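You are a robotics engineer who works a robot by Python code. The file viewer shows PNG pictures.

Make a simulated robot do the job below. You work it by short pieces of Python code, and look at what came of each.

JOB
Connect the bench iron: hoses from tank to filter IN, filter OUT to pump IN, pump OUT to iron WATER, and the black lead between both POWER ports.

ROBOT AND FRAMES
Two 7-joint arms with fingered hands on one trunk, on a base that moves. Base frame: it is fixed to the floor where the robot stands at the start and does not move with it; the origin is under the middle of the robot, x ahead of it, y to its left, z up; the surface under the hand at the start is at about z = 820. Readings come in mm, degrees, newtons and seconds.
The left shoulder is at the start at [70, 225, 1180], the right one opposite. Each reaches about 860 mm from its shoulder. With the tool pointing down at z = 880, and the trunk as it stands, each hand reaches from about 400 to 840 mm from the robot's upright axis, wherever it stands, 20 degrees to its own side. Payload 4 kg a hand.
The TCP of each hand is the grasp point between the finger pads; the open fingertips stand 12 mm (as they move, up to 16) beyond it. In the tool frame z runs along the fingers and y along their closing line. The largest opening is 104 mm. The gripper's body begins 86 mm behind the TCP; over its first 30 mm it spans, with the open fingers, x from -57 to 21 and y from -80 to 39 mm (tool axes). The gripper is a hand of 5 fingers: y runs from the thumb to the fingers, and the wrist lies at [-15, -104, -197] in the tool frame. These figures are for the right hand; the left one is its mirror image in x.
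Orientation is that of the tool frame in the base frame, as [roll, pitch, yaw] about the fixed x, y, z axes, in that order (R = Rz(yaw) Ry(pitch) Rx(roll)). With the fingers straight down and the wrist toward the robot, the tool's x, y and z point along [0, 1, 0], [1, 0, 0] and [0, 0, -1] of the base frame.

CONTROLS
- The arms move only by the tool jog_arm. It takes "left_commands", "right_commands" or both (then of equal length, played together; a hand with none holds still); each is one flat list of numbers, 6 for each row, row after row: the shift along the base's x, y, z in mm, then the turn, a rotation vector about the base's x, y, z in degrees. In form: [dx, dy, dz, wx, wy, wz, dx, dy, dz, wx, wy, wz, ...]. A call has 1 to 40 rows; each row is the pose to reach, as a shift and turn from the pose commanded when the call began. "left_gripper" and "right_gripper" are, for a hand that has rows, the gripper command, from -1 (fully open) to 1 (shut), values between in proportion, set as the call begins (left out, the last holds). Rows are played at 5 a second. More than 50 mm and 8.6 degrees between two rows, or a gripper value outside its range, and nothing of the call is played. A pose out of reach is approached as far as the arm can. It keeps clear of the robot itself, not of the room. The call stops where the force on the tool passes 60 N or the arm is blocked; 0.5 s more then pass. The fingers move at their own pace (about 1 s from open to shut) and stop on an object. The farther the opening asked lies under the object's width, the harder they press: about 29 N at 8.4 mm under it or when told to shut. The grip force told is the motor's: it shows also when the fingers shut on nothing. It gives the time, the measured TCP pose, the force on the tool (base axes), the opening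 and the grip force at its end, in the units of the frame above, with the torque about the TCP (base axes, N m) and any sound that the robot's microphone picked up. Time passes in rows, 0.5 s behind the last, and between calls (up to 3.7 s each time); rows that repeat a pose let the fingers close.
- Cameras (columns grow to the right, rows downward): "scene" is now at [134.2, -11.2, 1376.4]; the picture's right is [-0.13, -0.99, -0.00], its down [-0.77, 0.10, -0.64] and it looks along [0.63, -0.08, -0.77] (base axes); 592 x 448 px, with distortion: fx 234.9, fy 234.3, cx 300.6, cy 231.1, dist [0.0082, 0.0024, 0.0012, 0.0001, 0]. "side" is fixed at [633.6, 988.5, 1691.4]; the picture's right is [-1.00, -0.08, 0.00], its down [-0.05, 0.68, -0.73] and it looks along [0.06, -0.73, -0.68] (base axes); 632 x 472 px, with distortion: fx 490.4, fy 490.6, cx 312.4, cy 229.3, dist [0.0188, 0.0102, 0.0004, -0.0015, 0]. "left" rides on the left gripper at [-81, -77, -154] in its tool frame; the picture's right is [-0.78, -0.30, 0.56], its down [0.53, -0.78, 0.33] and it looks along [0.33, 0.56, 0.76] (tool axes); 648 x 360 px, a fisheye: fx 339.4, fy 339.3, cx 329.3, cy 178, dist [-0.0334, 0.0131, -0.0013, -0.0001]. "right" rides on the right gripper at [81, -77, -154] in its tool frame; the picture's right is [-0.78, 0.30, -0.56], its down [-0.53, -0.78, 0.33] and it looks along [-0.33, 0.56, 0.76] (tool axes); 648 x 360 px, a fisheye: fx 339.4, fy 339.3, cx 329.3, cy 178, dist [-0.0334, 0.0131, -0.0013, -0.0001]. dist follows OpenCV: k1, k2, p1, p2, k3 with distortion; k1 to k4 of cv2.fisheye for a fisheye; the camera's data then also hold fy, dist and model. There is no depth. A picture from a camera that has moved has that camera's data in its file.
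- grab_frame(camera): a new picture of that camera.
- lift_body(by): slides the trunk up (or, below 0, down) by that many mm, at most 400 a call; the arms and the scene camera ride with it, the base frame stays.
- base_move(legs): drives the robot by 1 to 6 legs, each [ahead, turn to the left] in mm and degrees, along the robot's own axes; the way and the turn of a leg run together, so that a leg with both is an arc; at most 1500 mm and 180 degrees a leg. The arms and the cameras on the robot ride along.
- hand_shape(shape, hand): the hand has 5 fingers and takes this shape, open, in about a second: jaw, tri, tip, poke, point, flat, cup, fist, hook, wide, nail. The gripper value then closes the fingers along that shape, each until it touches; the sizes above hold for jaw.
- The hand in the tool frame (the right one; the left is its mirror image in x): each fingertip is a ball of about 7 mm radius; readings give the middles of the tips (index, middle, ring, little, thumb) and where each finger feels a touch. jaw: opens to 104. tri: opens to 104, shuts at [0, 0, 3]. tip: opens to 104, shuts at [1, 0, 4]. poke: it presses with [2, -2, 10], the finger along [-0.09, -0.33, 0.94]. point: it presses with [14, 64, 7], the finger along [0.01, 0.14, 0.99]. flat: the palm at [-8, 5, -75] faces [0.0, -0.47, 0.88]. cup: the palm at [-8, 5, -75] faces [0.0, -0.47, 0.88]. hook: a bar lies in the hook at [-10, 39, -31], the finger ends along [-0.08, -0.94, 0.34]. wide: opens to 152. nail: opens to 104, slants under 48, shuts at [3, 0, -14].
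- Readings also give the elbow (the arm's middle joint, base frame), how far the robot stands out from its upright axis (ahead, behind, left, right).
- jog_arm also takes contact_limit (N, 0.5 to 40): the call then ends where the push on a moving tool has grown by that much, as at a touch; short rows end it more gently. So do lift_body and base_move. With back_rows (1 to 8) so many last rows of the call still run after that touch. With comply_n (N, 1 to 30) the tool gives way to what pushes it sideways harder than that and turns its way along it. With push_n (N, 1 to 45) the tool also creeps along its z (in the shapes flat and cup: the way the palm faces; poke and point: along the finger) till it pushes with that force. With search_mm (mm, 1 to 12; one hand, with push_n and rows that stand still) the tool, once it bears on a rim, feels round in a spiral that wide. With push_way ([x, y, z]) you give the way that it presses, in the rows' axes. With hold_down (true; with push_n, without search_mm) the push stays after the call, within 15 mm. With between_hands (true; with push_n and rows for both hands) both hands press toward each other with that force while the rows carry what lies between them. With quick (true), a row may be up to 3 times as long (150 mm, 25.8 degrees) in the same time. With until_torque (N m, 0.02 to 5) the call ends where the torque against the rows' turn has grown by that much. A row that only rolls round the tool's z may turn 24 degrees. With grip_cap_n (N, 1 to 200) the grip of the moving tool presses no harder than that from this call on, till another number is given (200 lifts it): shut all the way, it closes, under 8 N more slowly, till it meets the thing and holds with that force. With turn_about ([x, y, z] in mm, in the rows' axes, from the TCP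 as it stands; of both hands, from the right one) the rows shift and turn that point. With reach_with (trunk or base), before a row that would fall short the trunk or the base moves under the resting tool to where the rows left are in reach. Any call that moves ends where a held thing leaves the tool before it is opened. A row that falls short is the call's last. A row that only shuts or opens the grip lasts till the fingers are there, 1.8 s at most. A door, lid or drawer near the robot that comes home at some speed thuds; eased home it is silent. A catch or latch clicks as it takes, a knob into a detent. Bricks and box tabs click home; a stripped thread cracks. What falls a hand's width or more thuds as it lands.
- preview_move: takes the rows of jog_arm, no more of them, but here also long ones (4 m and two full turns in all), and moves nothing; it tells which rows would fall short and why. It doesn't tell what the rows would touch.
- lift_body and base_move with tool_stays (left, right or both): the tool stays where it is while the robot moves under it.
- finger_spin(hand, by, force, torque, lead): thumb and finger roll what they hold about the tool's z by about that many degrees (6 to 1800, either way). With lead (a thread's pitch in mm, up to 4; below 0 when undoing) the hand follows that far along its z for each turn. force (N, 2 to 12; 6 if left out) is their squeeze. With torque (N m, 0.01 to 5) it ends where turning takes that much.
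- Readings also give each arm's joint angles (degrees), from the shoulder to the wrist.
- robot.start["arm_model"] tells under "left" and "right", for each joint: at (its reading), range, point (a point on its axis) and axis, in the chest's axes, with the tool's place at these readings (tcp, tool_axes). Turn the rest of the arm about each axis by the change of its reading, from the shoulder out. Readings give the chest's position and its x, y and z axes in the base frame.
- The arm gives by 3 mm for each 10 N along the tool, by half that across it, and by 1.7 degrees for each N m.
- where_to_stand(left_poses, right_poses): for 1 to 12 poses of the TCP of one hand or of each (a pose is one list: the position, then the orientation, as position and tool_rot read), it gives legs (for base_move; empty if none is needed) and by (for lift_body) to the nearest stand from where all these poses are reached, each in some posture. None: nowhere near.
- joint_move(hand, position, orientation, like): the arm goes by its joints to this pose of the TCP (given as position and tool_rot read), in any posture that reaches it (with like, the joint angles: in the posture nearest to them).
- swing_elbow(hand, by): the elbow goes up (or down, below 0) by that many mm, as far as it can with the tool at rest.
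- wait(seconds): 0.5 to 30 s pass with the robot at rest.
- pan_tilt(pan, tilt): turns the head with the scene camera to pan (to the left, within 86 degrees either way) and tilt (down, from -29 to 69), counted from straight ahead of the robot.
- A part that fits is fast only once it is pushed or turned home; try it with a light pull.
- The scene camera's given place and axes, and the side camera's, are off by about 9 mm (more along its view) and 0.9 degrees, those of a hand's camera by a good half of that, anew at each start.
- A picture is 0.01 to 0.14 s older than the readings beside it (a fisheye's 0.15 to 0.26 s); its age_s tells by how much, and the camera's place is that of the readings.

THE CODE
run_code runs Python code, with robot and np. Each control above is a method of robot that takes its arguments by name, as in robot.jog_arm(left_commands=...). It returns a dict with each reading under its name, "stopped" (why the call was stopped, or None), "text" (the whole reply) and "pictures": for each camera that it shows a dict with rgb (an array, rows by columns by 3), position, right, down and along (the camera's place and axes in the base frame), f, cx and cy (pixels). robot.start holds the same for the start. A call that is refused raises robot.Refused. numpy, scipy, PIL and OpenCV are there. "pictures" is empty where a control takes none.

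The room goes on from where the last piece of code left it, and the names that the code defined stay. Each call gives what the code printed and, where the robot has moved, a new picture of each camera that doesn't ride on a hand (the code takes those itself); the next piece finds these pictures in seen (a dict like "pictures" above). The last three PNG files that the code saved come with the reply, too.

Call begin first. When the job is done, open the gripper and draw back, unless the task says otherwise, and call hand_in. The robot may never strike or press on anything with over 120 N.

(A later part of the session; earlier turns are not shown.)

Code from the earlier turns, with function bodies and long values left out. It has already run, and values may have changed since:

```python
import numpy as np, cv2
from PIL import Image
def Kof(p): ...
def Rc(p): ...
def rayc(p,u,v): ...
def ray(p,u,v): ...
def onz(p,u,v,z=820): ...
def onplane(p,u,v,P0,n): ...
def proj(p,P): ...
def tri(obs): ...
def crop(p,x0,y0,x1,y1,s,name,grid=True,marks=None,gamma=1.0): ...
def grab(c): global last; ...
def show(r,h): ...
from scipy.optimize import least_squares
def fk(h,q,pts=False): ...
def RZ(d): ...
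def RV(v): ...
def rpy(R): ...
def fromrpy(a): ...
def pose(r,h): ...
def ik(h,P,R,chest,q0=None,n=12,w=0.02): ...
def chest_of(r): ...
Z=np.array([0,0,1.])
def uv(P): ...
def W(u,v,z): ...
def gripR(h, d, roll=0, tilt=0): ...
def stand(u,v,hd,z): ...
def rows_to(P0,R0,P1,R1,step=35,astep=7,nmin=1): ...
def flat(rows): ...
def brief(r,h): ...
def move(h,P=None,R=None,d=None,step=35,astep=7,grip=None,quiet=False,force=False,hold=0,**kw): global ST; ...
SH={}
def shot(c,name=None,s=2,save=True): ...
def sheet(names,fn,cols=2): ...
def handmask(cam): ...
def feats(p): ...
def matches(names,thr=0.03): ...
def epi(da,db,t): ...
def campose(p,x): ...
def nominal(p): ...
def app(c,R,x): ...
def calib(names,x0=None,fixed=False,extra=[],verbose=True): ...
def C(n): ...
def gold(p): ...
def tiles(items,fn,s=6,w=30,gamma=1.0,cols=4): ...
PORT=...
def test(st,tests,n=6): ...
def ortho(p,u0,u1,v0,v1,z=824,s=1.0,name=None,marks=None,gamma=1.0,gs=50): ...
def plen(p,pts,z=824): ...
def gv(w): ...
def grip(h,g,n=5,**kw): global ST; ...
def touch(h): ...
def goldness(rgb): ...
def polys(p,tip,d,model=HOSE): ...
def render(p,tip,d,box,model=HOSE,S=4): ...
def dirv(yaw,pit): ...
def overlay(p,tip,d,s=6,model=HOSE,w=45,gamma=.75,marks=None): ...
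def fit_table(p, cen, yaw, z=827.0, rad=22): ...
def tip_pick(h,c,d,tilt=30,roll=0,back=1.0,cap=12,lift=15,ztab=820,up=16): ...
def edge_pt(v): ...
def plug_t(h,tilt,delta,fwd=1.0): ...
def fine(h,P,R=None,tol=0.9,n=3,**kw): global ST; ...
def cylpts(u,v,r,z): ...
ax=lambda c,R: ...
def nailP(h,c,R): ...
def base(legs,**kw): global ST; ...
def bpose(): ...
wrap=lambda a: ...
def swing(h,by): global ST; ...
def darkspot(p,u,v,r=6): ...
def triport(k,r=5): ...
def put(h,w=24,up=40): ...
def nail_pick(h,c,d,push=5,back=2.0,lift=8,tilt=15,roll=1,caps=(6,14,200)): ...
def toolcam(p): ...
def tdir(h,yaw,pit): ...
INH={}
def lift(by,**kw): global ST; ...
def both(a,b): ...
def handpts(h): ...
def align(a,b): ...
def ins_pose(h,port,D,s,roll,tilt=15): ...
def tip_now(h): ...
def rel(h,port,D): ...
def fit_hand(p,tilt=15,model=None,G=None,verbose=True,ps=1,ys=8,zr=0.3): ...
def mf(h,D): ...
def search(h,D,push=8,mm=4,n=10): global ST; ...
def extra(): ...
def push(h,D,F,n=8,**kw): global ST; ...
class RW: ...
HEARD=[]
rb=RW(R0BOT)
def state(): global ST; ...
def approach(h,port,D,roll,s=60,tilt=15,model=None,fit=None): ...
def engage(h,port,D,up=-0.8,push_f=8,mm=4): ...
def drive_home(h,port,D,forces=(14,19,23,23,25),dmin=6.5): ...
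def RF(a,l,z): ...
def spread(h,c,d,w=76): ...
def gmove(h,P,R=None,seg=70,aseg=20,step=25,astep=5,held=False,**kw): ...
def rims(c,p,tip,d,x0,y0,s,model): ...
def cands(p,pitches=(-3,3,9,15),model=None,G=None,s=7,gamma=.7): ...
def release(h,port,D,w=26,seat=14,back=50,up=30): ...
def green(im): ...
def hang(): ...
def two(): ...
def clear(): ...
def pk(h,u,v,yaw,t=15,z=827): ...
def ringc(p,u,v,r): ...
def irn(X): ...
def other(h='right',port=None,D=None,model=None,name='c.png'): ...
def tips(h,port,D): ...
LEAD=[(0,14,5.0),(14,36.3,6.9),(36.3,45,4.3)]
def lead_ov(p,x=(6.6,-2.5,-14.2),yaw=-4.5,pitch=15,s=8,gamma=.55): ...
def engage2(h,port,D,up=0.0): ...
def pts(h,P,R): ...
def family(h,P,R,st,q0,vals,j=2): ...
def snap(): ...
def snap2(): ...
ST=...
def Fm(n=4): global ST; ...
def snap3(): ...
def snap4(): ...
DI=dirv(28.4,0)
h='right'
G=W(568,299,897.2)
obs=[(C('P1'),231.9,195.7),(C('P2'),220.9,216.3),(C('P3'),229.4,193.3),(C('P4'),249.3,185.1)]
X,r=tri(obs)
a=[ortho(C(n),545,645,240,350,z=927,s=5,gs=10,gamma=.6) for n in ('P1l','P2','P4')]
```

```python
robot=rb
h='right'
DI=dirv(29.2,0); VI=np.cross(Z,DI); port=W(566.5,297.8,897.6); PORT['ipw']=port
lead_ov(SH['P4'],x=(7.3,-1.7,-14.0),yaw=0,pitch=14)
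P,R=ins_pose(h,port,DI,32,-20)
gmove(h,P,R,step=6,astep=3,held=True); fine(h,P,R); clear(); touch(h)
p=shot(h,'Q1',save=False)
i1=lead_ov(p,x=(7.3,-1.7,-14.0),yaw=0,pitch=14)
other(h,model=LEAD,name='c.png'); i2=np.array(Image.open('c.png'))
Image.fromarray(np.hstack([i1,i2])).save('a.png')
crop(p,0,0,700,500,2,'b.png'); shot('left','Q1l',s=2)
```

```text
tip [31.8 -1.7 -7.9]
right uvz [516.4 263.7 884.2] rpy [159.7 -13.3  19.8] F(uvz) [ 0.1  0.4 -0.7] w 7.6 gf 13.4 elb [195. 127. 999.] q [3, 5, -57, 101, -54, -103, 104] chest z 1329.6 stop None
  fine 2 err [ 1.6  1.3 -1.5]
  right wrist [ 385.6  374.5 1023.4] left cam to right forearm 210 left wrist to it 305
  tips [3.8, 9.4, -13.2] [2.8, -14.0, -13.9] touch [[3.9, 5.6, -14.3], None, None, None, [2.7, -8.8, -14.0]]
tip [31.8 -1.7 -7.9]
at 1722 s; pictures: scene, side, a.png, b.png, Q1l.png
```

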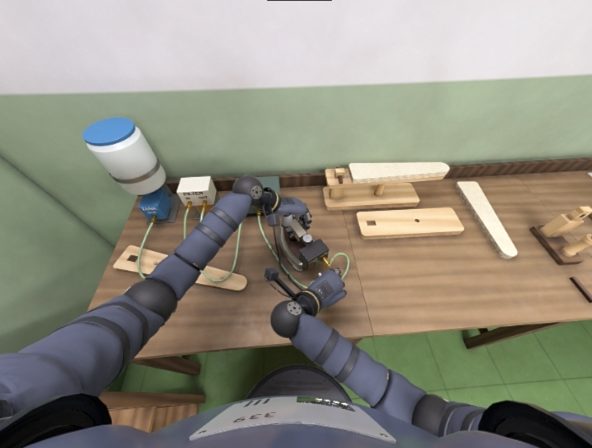

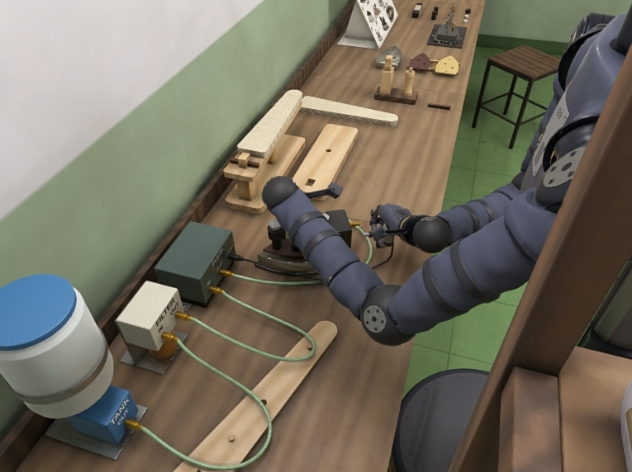

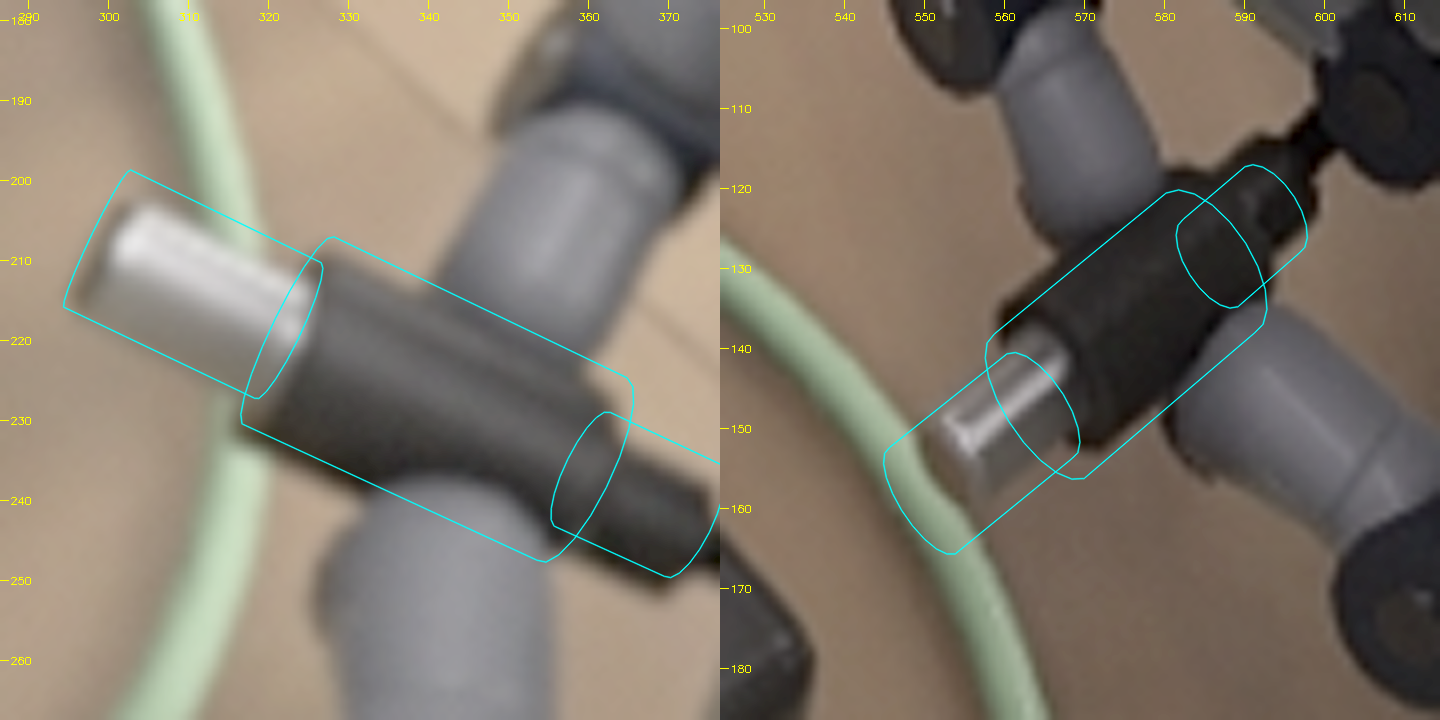

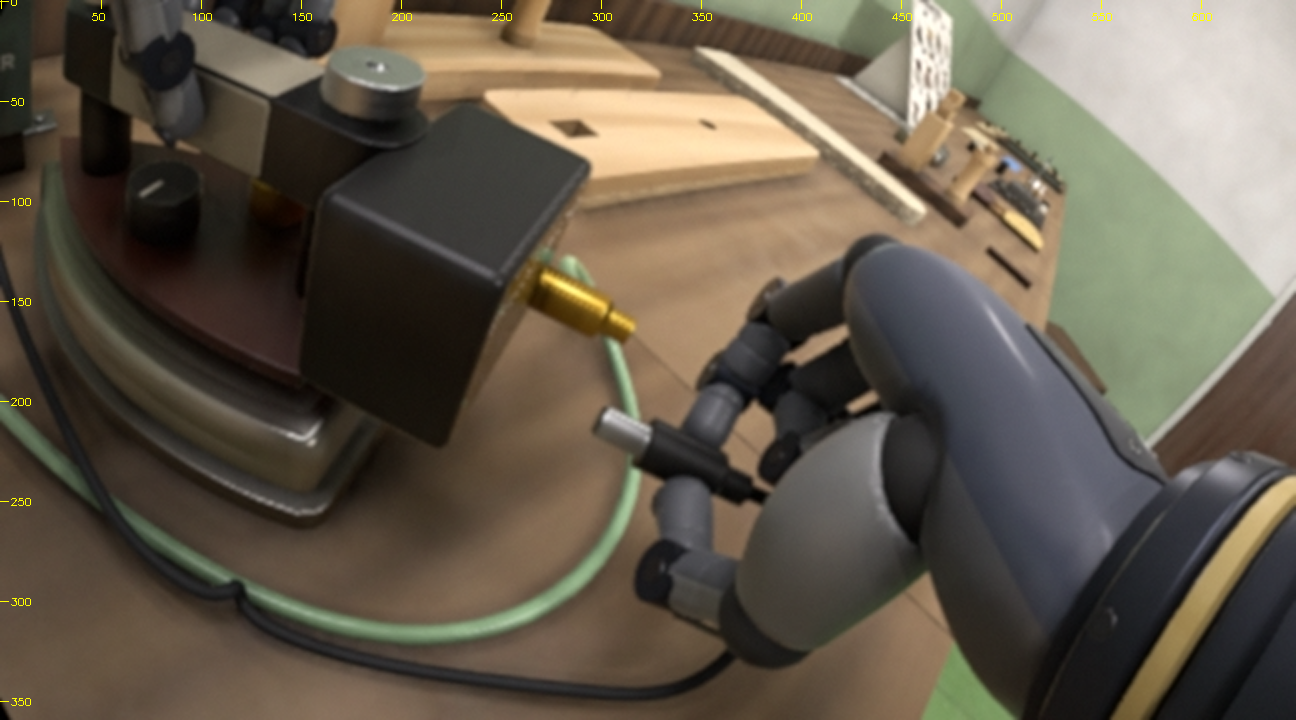

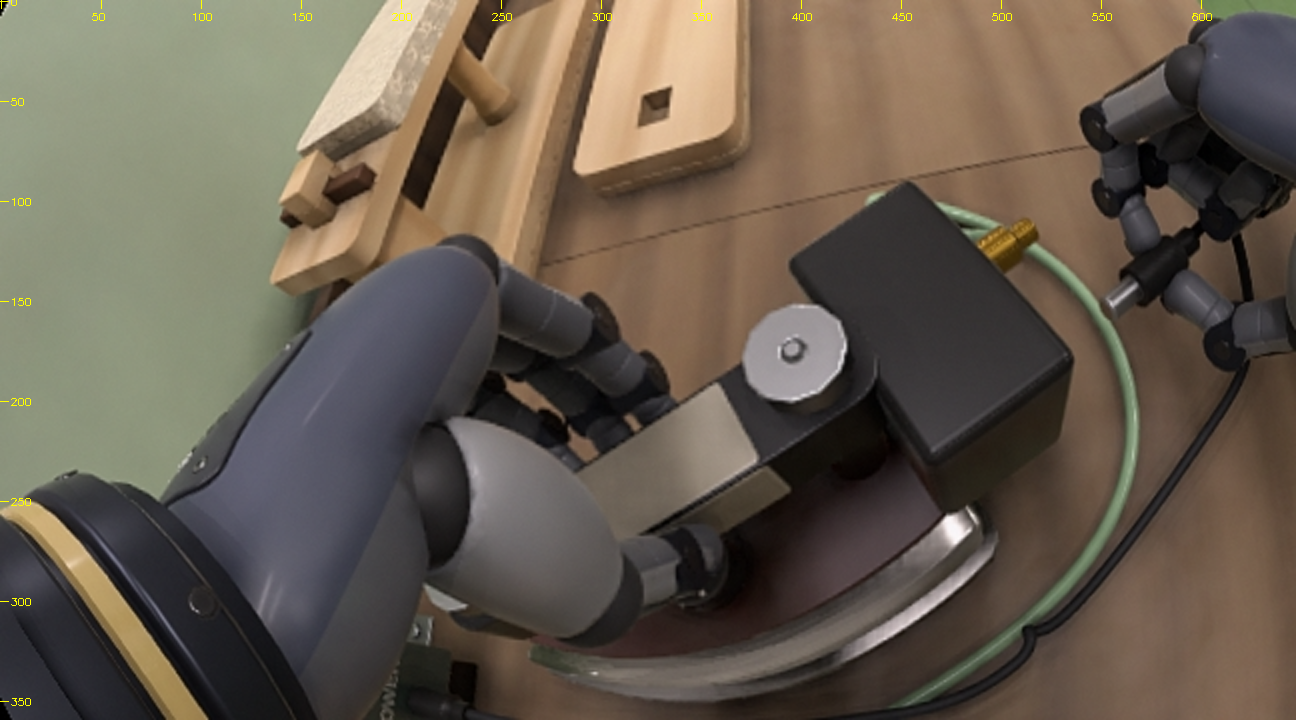

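```python
robot=rb
pl=SH['Q1l']; pr=SH['Q1']
def both(x,yaw,pitch,pr=pr,pl=pl,off=(0,0,0),s=6):
    i1=lead_ov(pr,x=x,yaw=yaw,pitch=pitch,s=s)
    P,R=pose(pl['st'],'right'); t,d=INH['right']
    i2=overlay(C(pl),P+R@t+np.array(off),R@d,s=8,w=int(45*s/8),gamma=.5,model=LEAD)
    i2=cv2.resize(i2,i1.shape[:2][::-1])
    return np.vstack([i1,i2])
Image.fromarray(np.hstack([both((7,-2.4,-14.5),1,8),both((7,-2.2,-15),3,2),both((7,-2.0,-15.5),5,-4)])).save('a.png')
```

```text
tip [ 32.  -2. -11.]
tip [ 32.2  -0.9 -14.1]
tip [ 32.    0.2 -17.3]
at 1722 s; pictures: a.png
```

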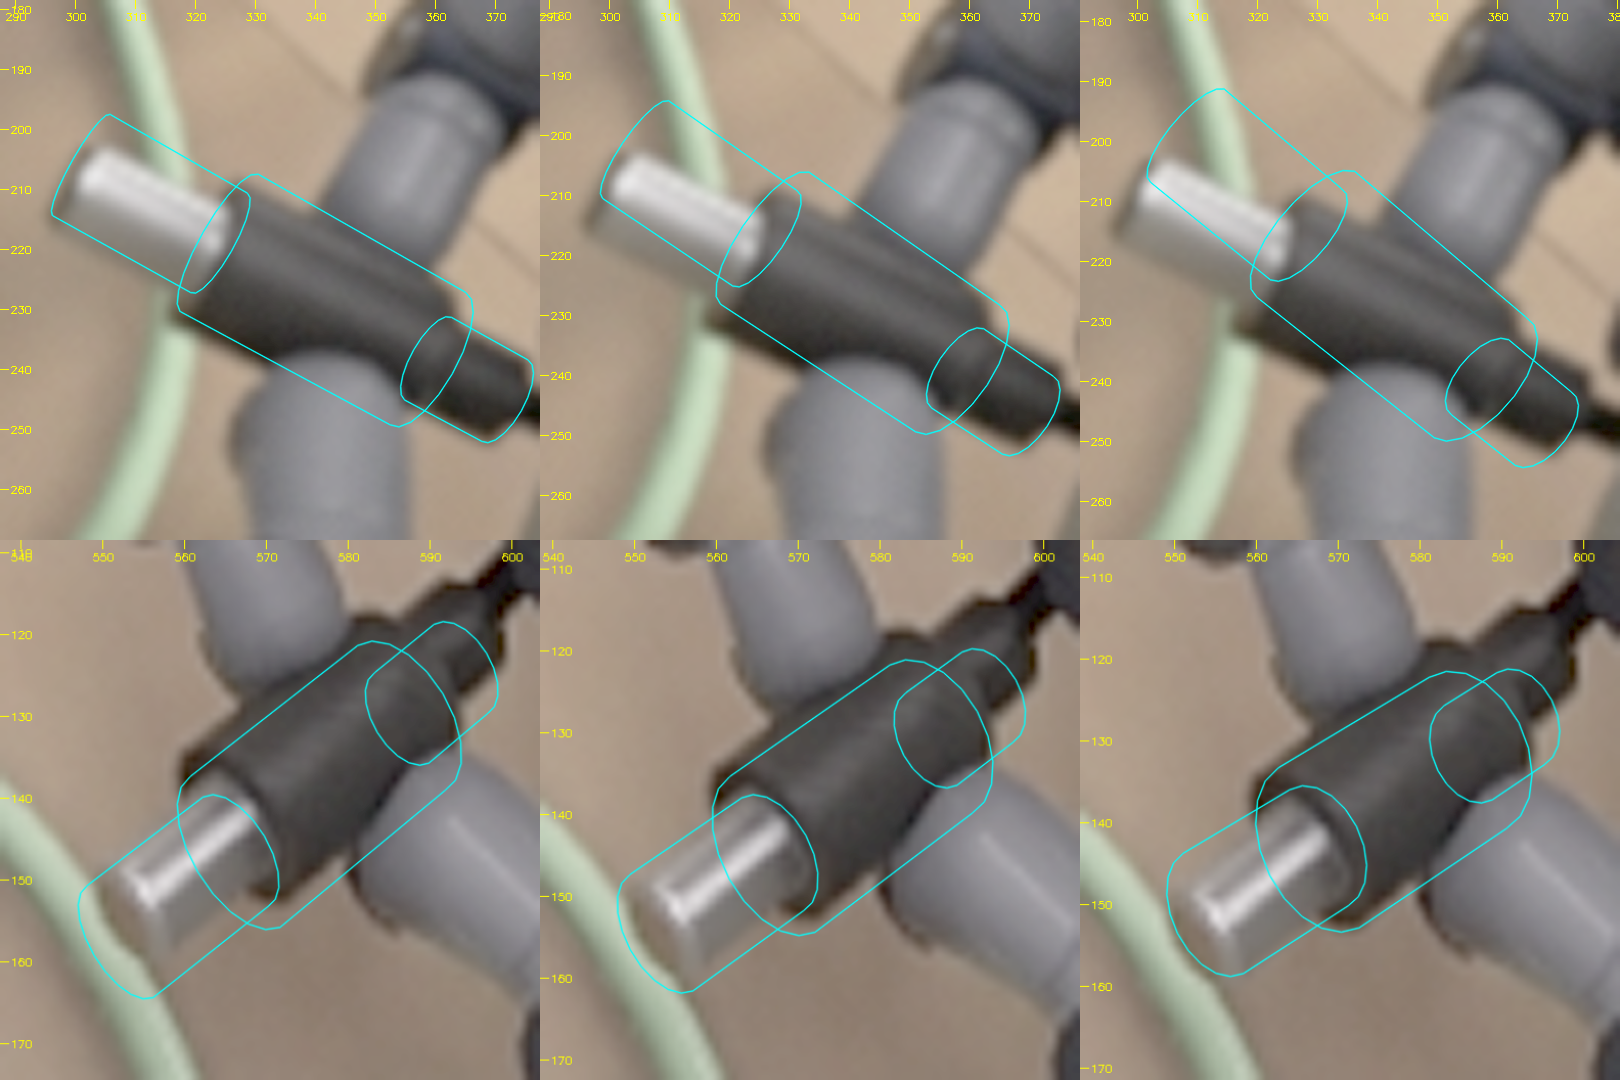

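```python
robot=rb
kr=np.array([(300,209.6),(322.5,220.3),(371.9,245.3)]); kl=np.array([(554,153),(566.1,144),(595.5,118.3)])
Pq,Rq=pose(pl['st'],'right'); tc=toolcam(pr); cl=C(pl)
def res(x):
    d=tdir('right',x[3],x[4]); pts_=np.array([x[:3]+(25.2-s)*d for s in (0.5,14,44.5)])
    a=proj(tc,pts_)-kr; b=proj(cl,pts_@Rq.T+Pq)+x[5:7]-kl
    return np.r_[a.ravel(),b.ravel(),(x[1]+2.3)/1.0,(x[2]+14.3)/1.0,x[5:7]/5]
s=least_squares(res,[7,-2.3,-14,0,10,0,0]); print(s.x.round(1),s.fun.round(1)); print(np.sqrt(np.diag(np.linalg.inv(s.jac.T@s.jac))).round(1))
xf=s.x
Image.fromarray(both(tuple(xf[:3]),xf[3],xf[4],s=7)).save('a.png')
```

```text
[  6.8  -2.8 -14.    0.3  12.5   1.   -5.1] [-0.  -0.3  0.3  0.5  0.  -0.6 -0.8  0.9  1.  -1.3 -0.2  0.7 -0.5  0.3  0.2 -1. ]
[0.5 0.5 0.8 1.  1.9 1.  0.8]
tip [31.4 -2.7 -8.6]
at 1722 s; pictures: a.png
```

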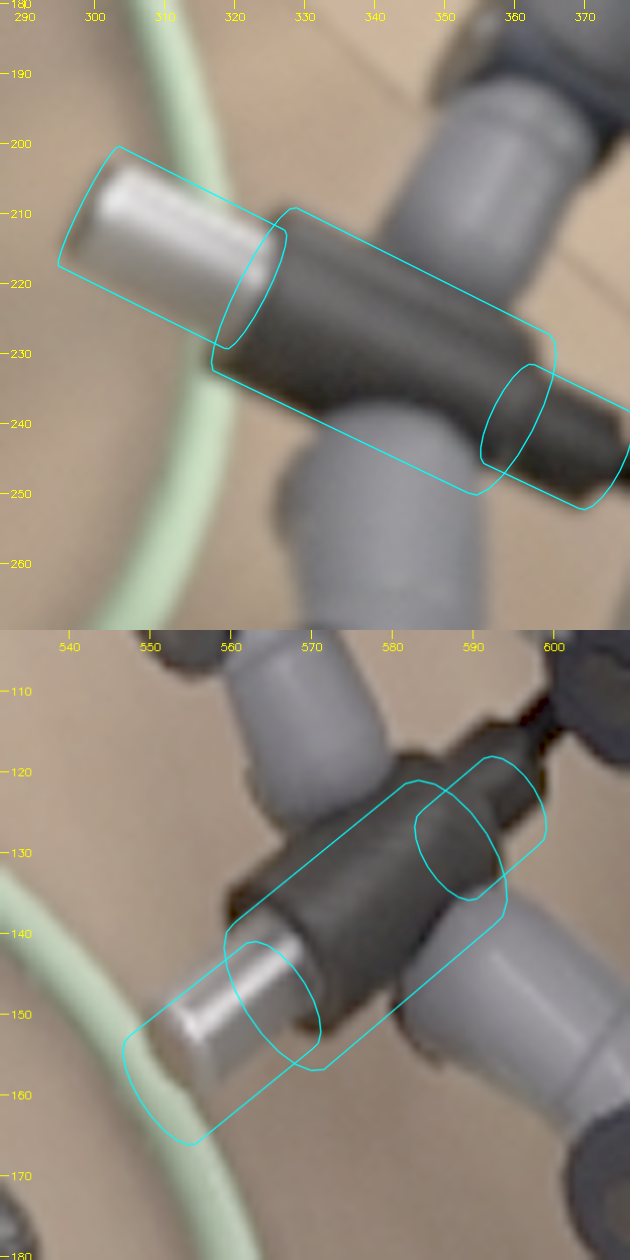

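```python
robot=rb
h='right'
P,R=ins_pose(h,port,DI,8,-20)
move(h,P,R,step=3,contact_limit=3); fine(h,P,R); rel(h,port,DI); clear()
p=shot(h,'Q2',save=False); l=shot('left','Q2l',save=False)
crop(p,180,60,420,300,4,'a.png',gamma=.6,marks=[proj(C(p),port)[0]])
crop(l,440,60,640,240,5,'b.png',gamma=.6,marks=[proj(C(l),port)[0]])
brief(ST,'left')
```

```text
right uvz [537.4 271.2 884.1] rpy [159.6 -11.8  19.3] F(uvz) [-0.5 -0.2  0. ] w 7.2 gf 12.7 elb [211. 143. 999.] q [5, 2, -55, 97, -53, -103, 102] chest z 1329.6 stop None
  fine 2 err [-0.9 -0.8  0.4]
  tip rel port: depth -9.2 left -0.2 up 0.5 | dir left 0.0 up 0.2 deg
  right wrist [ 407.5  385.3 1026.9] left cam to right forearm 187 left wrist to it 281
left uvz [673.9 334.  928.3] rpy [177.    7.8   9.1] F(uvz) [ 0.1 -0.2 -1.6] w 18.4 gf 28.8 elb [ 414.  632. 1077.] q [36, 12, -37, 77, 56, -69, -29] chest z 1329.6 stop None
at 1728 s; pictures: scene, side, a.png, b.png
```

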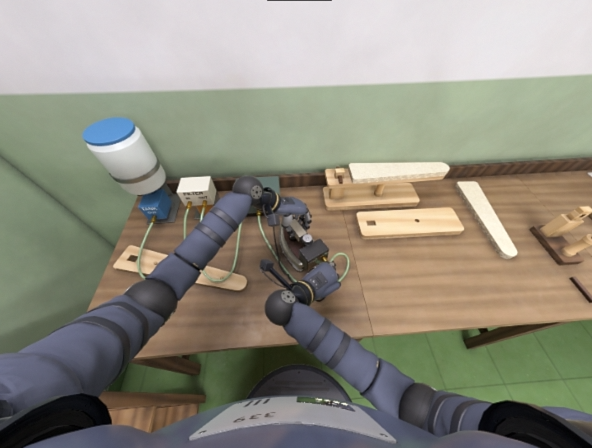

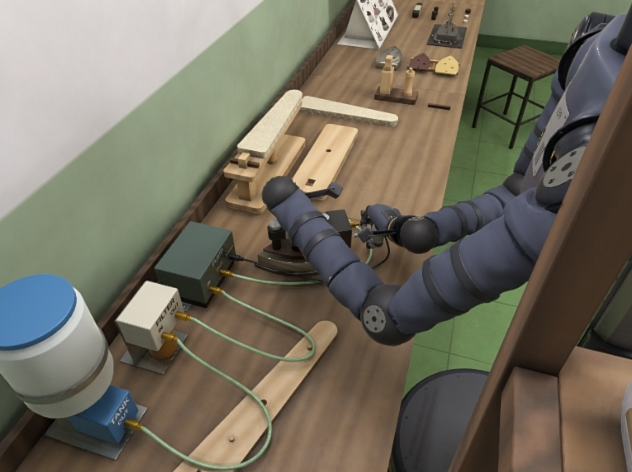

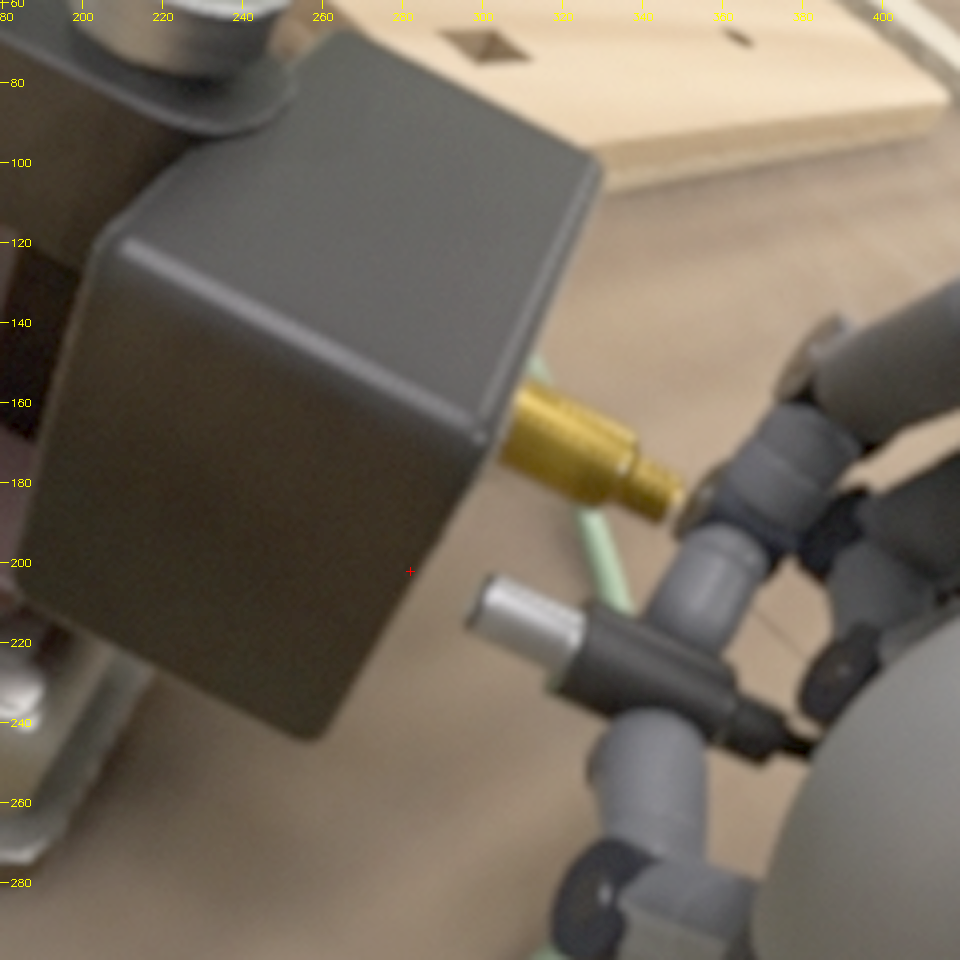

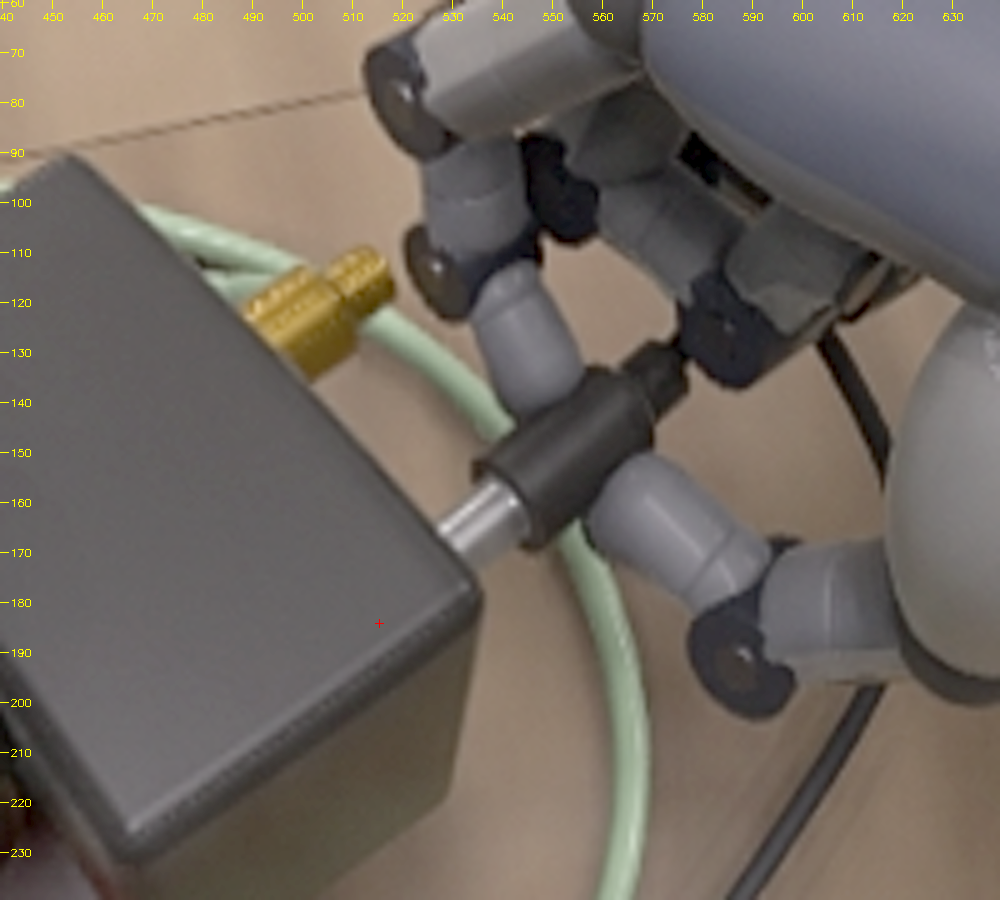

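```python
robot=rb
L=VI
def loc(X): return np.round([(X-port)@DI,(X-port)@L,X[2]-port[2]],1)
p=C('Q2'); l=C('Q2l')
for nm,a,b in [('DIP',(353.5,183.5),(526.5,112.5)),('PIP',(380.5,148),(520.5,78.5)),('water tail',(347.5,185.5),(515.5,113.5)),('water shoulder',(333,176),(506,119)),('lead tail',(372,245.5),(573.5,134))]:
    X,r=tri([(p,*a),(l,b[0]-1,b[1]+5)]); X2,r2=tri([(p,*a),(l,*b)]); print(nm,loc(X),r.round(1),loc(X2),r2.round(1))
```

```text
DIP [-31.5 -27.   12.4] [0.3 0.3] [-33.4 -29.2  11.7] [1.2 1.2]
PIP [-34.  -34.8  36.4] [0.4 0.4] [-35.8 -36.9  36.2] [1. 1.]
water tail [-31.3 -37.5   1.2] [1.1 1.1] [-33.4 -40.2   0.2] [0.5 0.5]
water shoulder [-21.2 -36.9   3.4] [0.2 0.2] [-23.  -39.2   2.7] [1.4 1.4]
lead tail [-53.1  -0.3  -0.1] [0.9 0.9] [-55.6  -2.7  -1.5] [0.6 0.6]
at 1728 s; pictures: none, as the robot has not moved
```

```python
robot=rb
h='right'
move('left',d=-DI*2.0,step=1,hold=3)
P,R=ins_pose(h,port,DI,7,-27)
move(h,P,R,step=3,astep=2,contact_limit=3); fine(h,P,R); rel(h,port,DI); clear()
l=shot('left','Q3l',save=False); print('cap px before',)
i0=crop(l,370,80,610,240,3,None,gamma=.6)
e=engage2(h,port,DI)
p=shot(h,'Q4',save=False); l=shot('left','Q4l',save=False)
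Image.fromarray(np.vstack([np.hstack([i0,crop(l,370,80,610,240,3,None,gamma=.6)]),np.hstack([cv2.resize(lead_ov(p,x=tuple(xf[:3]),yaw=xf[3],pitch=xf[4]),(720,720)),crop(p,240,110,420,290,4,None,gamma=.6)])])).save('a.png')
```

```text
left uvz [673.6 334.  928.3] rpy [177.    7.7   9.2] F(uvz) [ 3.2  1.8 -1.1] w 18.4 gf 29.0 elb [ 413.  635. 1076.] q [36, 12, -37, 78, 56, -69, -29] chest z 1329.6 stop None
right uvz [540.1 270.9 885.5] rpy [152.1 -10.9  20.7] F(uvz) [-0.2 -0.4 -0.6] w 7.3 gf 13.1 elb [ 217.  148. 1004.] q [6, 1, -58, 92, -60, -104, 104] chest z 1329.6 stop None
  fine 2 err [1.1 1.6 1.1]
  tip rel port: depth -5.3 left 1.0 up 1.0 | dir left 0.1 up -0.0 deg
  right wrist [ 403.2  401.8 1006.8] left cam to right forearm 199 left wrist to it 288
cap px before
  tip rel port: depth -5.2 left 0.9 up 1.1 | dir left 0.1 up -0.0 deg
  tip rel port: depth -4.2 left 0.8 up -0.0 | dir left 0.1 up 0.1 deg
  tip rel port: depth -4.6 left -0.8 up -2.3 | dir left 0.1 up -0.0 deg
  tip rel port: depth -3.4 left -0.2 up 2.1 | dir left 0.1 up -0.0 deg
  tip rel port: depth -3.4 left 0.1 up 1.7 | dir left 0.1 up -0.0 deg
right uvz [546.2 276.6 886.7] rpy [152.1 -10.9  20.7] F(uvz) [-0.5  0.1  0. ] w 7.4 gf 17.2 elb [ 225.  153. 1004.] q [8, 0, -59, 90, -59, -104, 104] chest z 1331.6 stop stopped in row 6 (right hand): the force on the tool changed by as much as was asked; the commanded pose now lies on the row's line, as far along as the tool got
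  tip rel port: depth 0.7 left 0.9 up 1.2 | dir left 0.1 up -0.0 deg
  force along -0.4 left 0.3 up 0.0 | sound None []
right uvz [551.3 278.1 884.4] rpy [152.4 -11.1  20.6] F(uvz) [-2.7 -2.   0.9] w 7.5 gf 28.7 elb [ 228.  155. 1008.] q [8, 0, -58, 89, -59, -104, 104] chest z 1329.5 stop None
  tips [3.8, 9.9, -13.3] [2.2, -12.7, -15.9] touch [[4.0, 7.0, -13.1], None, None, None, [2.0, -7.5, -14.1]]

  tip rel port: depth 5.9 left -0.3 up -0.9 | dir left 0.0 up 0.1 deg
  force along -1.6 left -0.5 up 0.4 | sound None []
tip [31.4 -2.7 -8.6]
at 1740 s; pictures: scene, side, a.png
```

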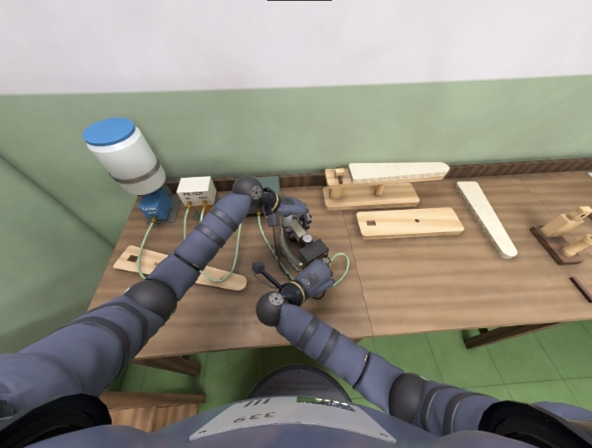

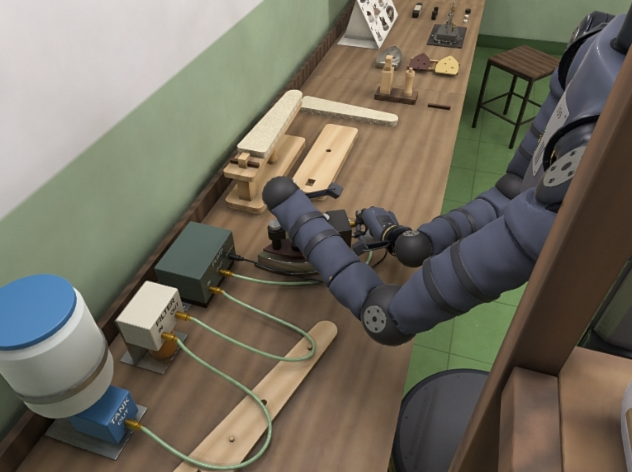

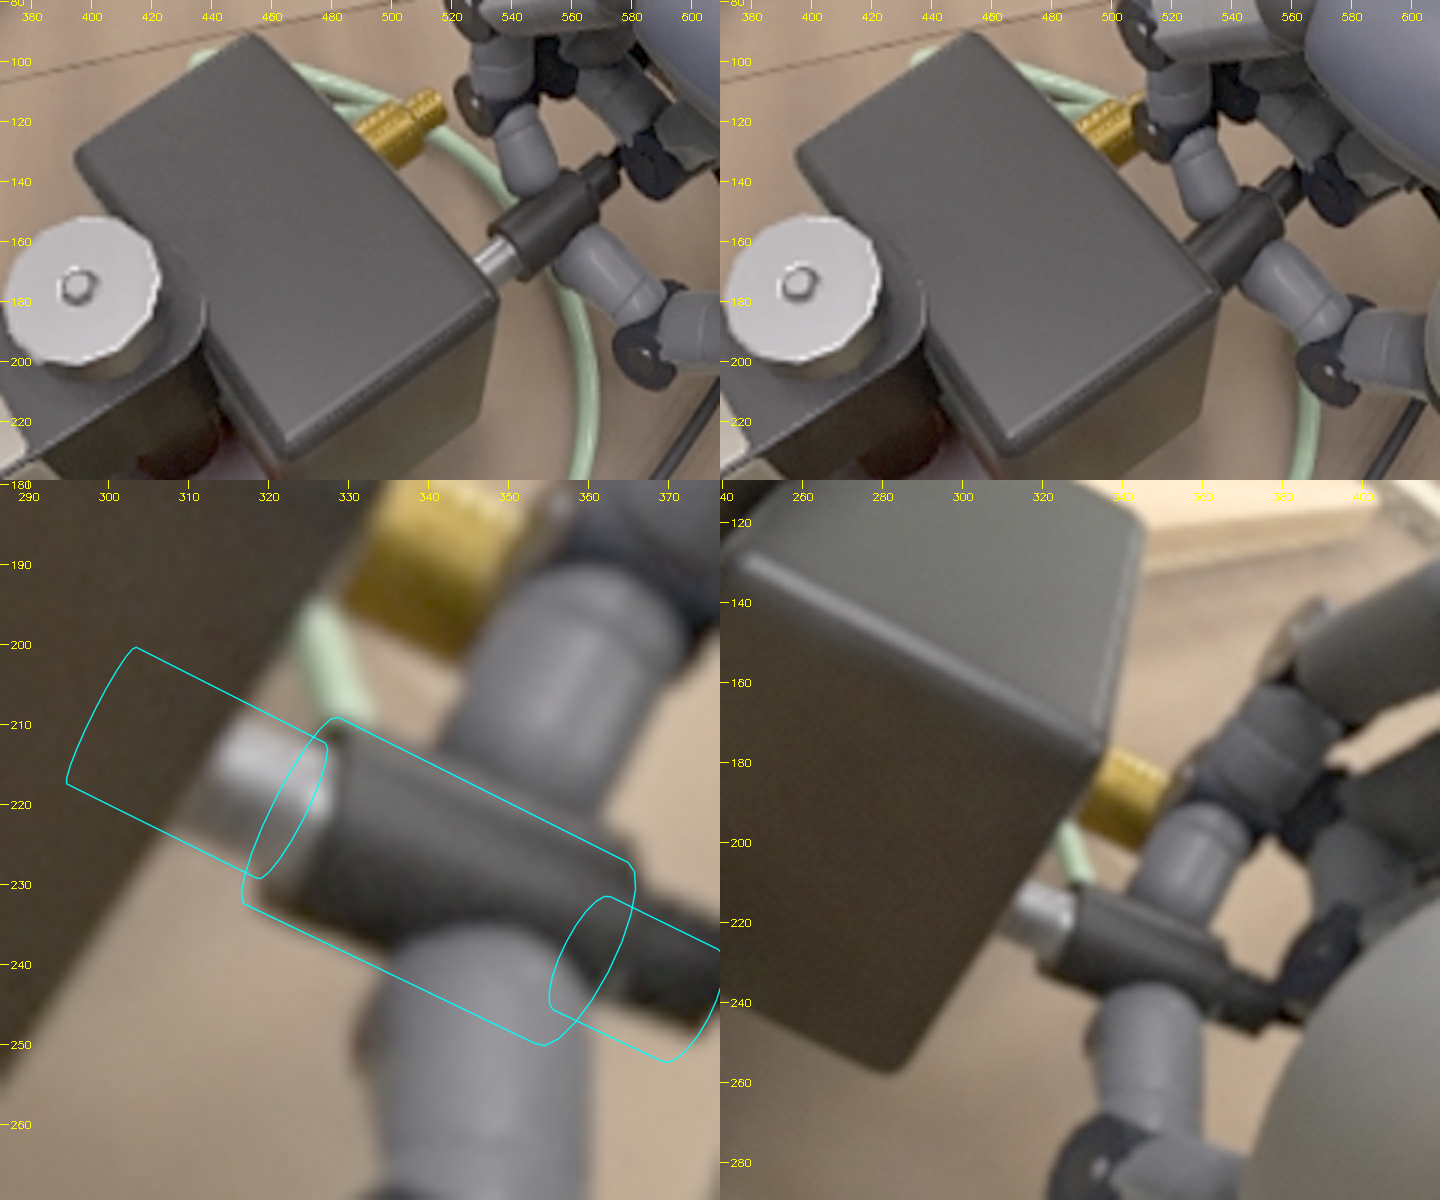

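```python
robot=rb
h='right'
ims=[]
def look():
    p=shot(h,save=False); l=shot('left',save=False)
    ims.append(np.vstack([crop(p,280,160,400,280,4,None,gamma=.6),crop(l,470,90,590,210,4,None,gamma=.6)]))
for F in (8,12):
    push(h,DI,F,n=8); e=rel(h,port,DI); mf(h,DI); brief(ST,'left'); look()
Image.fromarray(np.hstack(ims)).save('a.png')
```

```text
right uvz [552.9 280.3 886.2] rpy [152.4 -11.   20.7] F(uvz) [-7.3 -4.8 -0.8] w 7.1 gf 28.5 elb [ 228.  159. 1006.] q [9, -1, -58, 89, -58, -104, 104] chest z 1331.6 stop None
  tips [3.1, 10.1, -13.9] [2.2, -12.7, -15.9] touch [[2.9, 5.8, -14.9], None, None, None, [2.3, -8.3, -15.5]]

  tip rel port: depth 8.3 left 0.8 up 0.8 | dir left 0.1 up 0.0 deg
  force along -5.2 left -0.3 up -0.4 | sound None []
left uvz [673.8 334.2 928.3] rpy [177.    7.7   9.1] F(uvz) [ 4.5  1.7 -1.9] w 18.4 gf 29.4 elb [ 414.  634. 1078.] q [36, 12, -37, 77, 56, -68, -29] chest z 1331.6 stop None
right uvz [553.7 281.2 887. ] rpy [152.3 -11.1  20.6] F(uvz) [-10.1  -6.4  -0.6] w 7.1 gf 28.9 elb [ 230.  162. 1005.] q [9, -1, -58, 88, -58, -104, 104] chest z 1331.6 stop None
  tips [3.1, 10.1, -13.9] [2.2, -12.7, -15.9] touch [[3.4, 5.9, -14.1], None, None, None, [1.3, -7.8, -14.9]]

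  tip rel port: depth 9.5 left 1.2 up 1.6 | dir left -0.0 up 0.1 deg
  force along -10.1 left -0.1 up -0.2 | sound None []
left uvz [673.8 334.2 928.3] rpy [177.    7.6   9.1] F(uvz) [ 5.4  0.9 -1.2] w 18.3 gf 28.9 elb [ 414.  634. 1078.] q [36, 12, -37, 77, 56, -68, -29] chest z 1331.6 stop None
at 1746 s; pictures: scene, side, a.png
```

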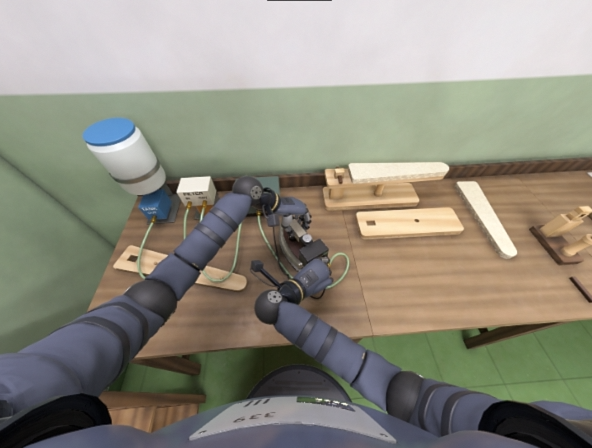

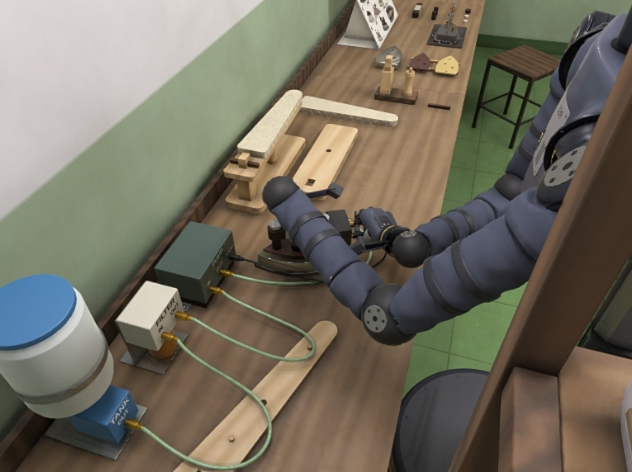

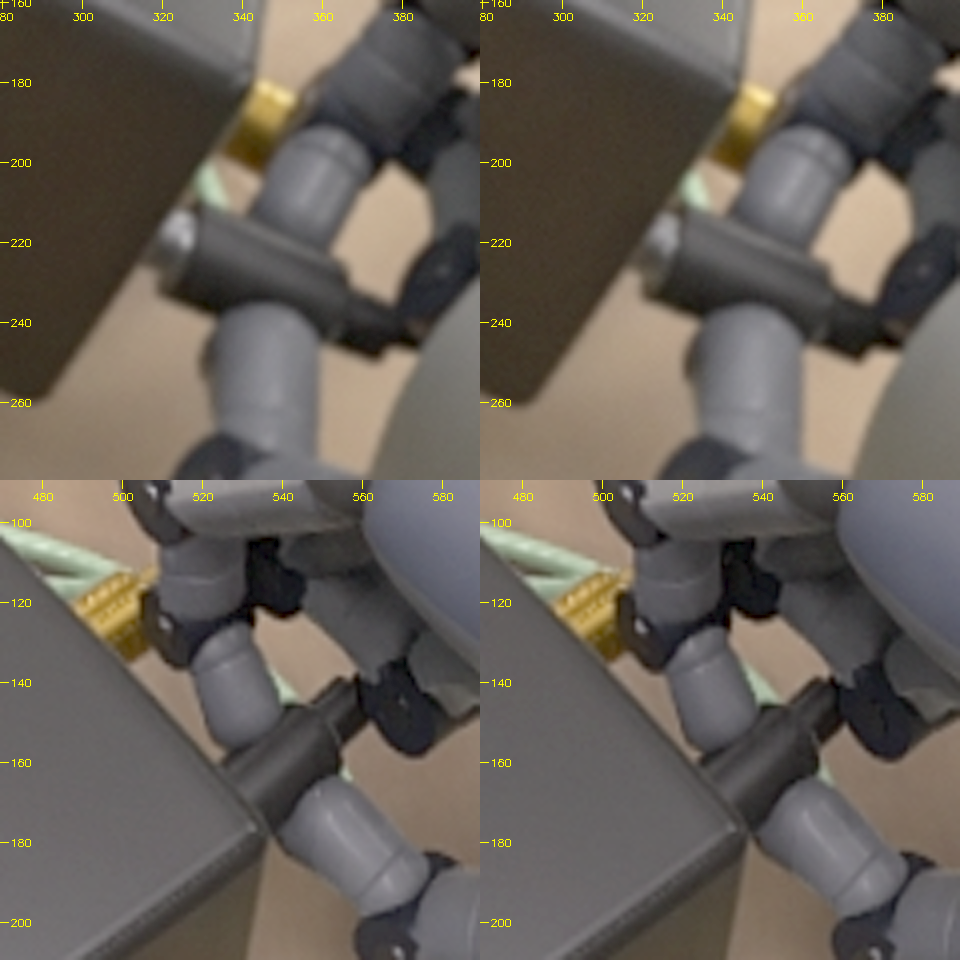

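```python
robot=rb
h='right'
ims=[]
n0=len(HEARD)
for F in (15,18,21):
    push(h,DI,F,n=8); e=rel(h,port,DI); mf(h,DI); brief(ST,'left'); look()
    if len(HEARD)>n0: print('HEARD',HEARD[n0:]); break
    if ST['right_gripper_width']<4: break
Image.fromarray(np.hstack(ims)).save('a.png')
```

```text
right uvz [556.1 281.7 885.9] rpy [152.3 -11.1  20.5] F(uvz) [-12.3  -5.4   0.7] w 8.0 gf 28.8 elb [ 232.  162. 1008.] q [9, -1, -58, 88, -58, -104, 104] chest z 1331.4 stop None
  tips [3.0, 8.1, -14.6] [2.2, -13.5, -15.2] touch [[2.9, 6.6, -14.2], None, None, None, [3.4, -8.5, -15.0]]

  tip rel port: depth 11.8 left 0.4 up 0.5 | dir left -0.1 up 0.1 deg
  force along -13.0 left 0.6 up -0.1 | sound None []
left uvz [674.2 334.6 928.3] rpy [177.    7.6   9.1] F(uvz) [ 5.6  1.6 -1.5] w 18.3 gf 29.5 elb [ 414.  634. 1078.] q [36, 12, -37, 77, 56, -68, -29] chest z 1331.4 stop None
  >> HEARD snap at 1750.6
right uvz [562.  286.2 886.1] rpy [152.3 -11.   20.4] F(uvz) [-14.1  -5.3   0.6] w 8.1 gf 28.7 elb [ 238.  168. 1010.] q [10, -2, -58, 86, -58, -103, 105] chest z 1331.4 stop None
  tips [4.7, 9.0, -14.8] [3.0, -13.4, -14.5] touch [[4.0, 6.8, -14.5], None, None, None, [2.3, -8.3, -15.1]]
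heard: snap
  tip rel port: depth 19.2 left 1.4 up 0.7 | dir left -0.2 up 0.0 deg
  force along -12.8 left 1.2 up -0.1 | sound None []
left uvz [675.3 333.8 927.9] rpy [176.9   7.4   9.2] F(uvz) [ 8.   2.7 -0.8] w 18.0 gf 29.1 elb [ 414.  634. 1078.] q [36, 12, -37, 77, 56, -68, -29] chest z 1331.4 stop None
HEARD [(1750.6, 'snap')]
at 1752 s; pictures: scene, side, a.png
```

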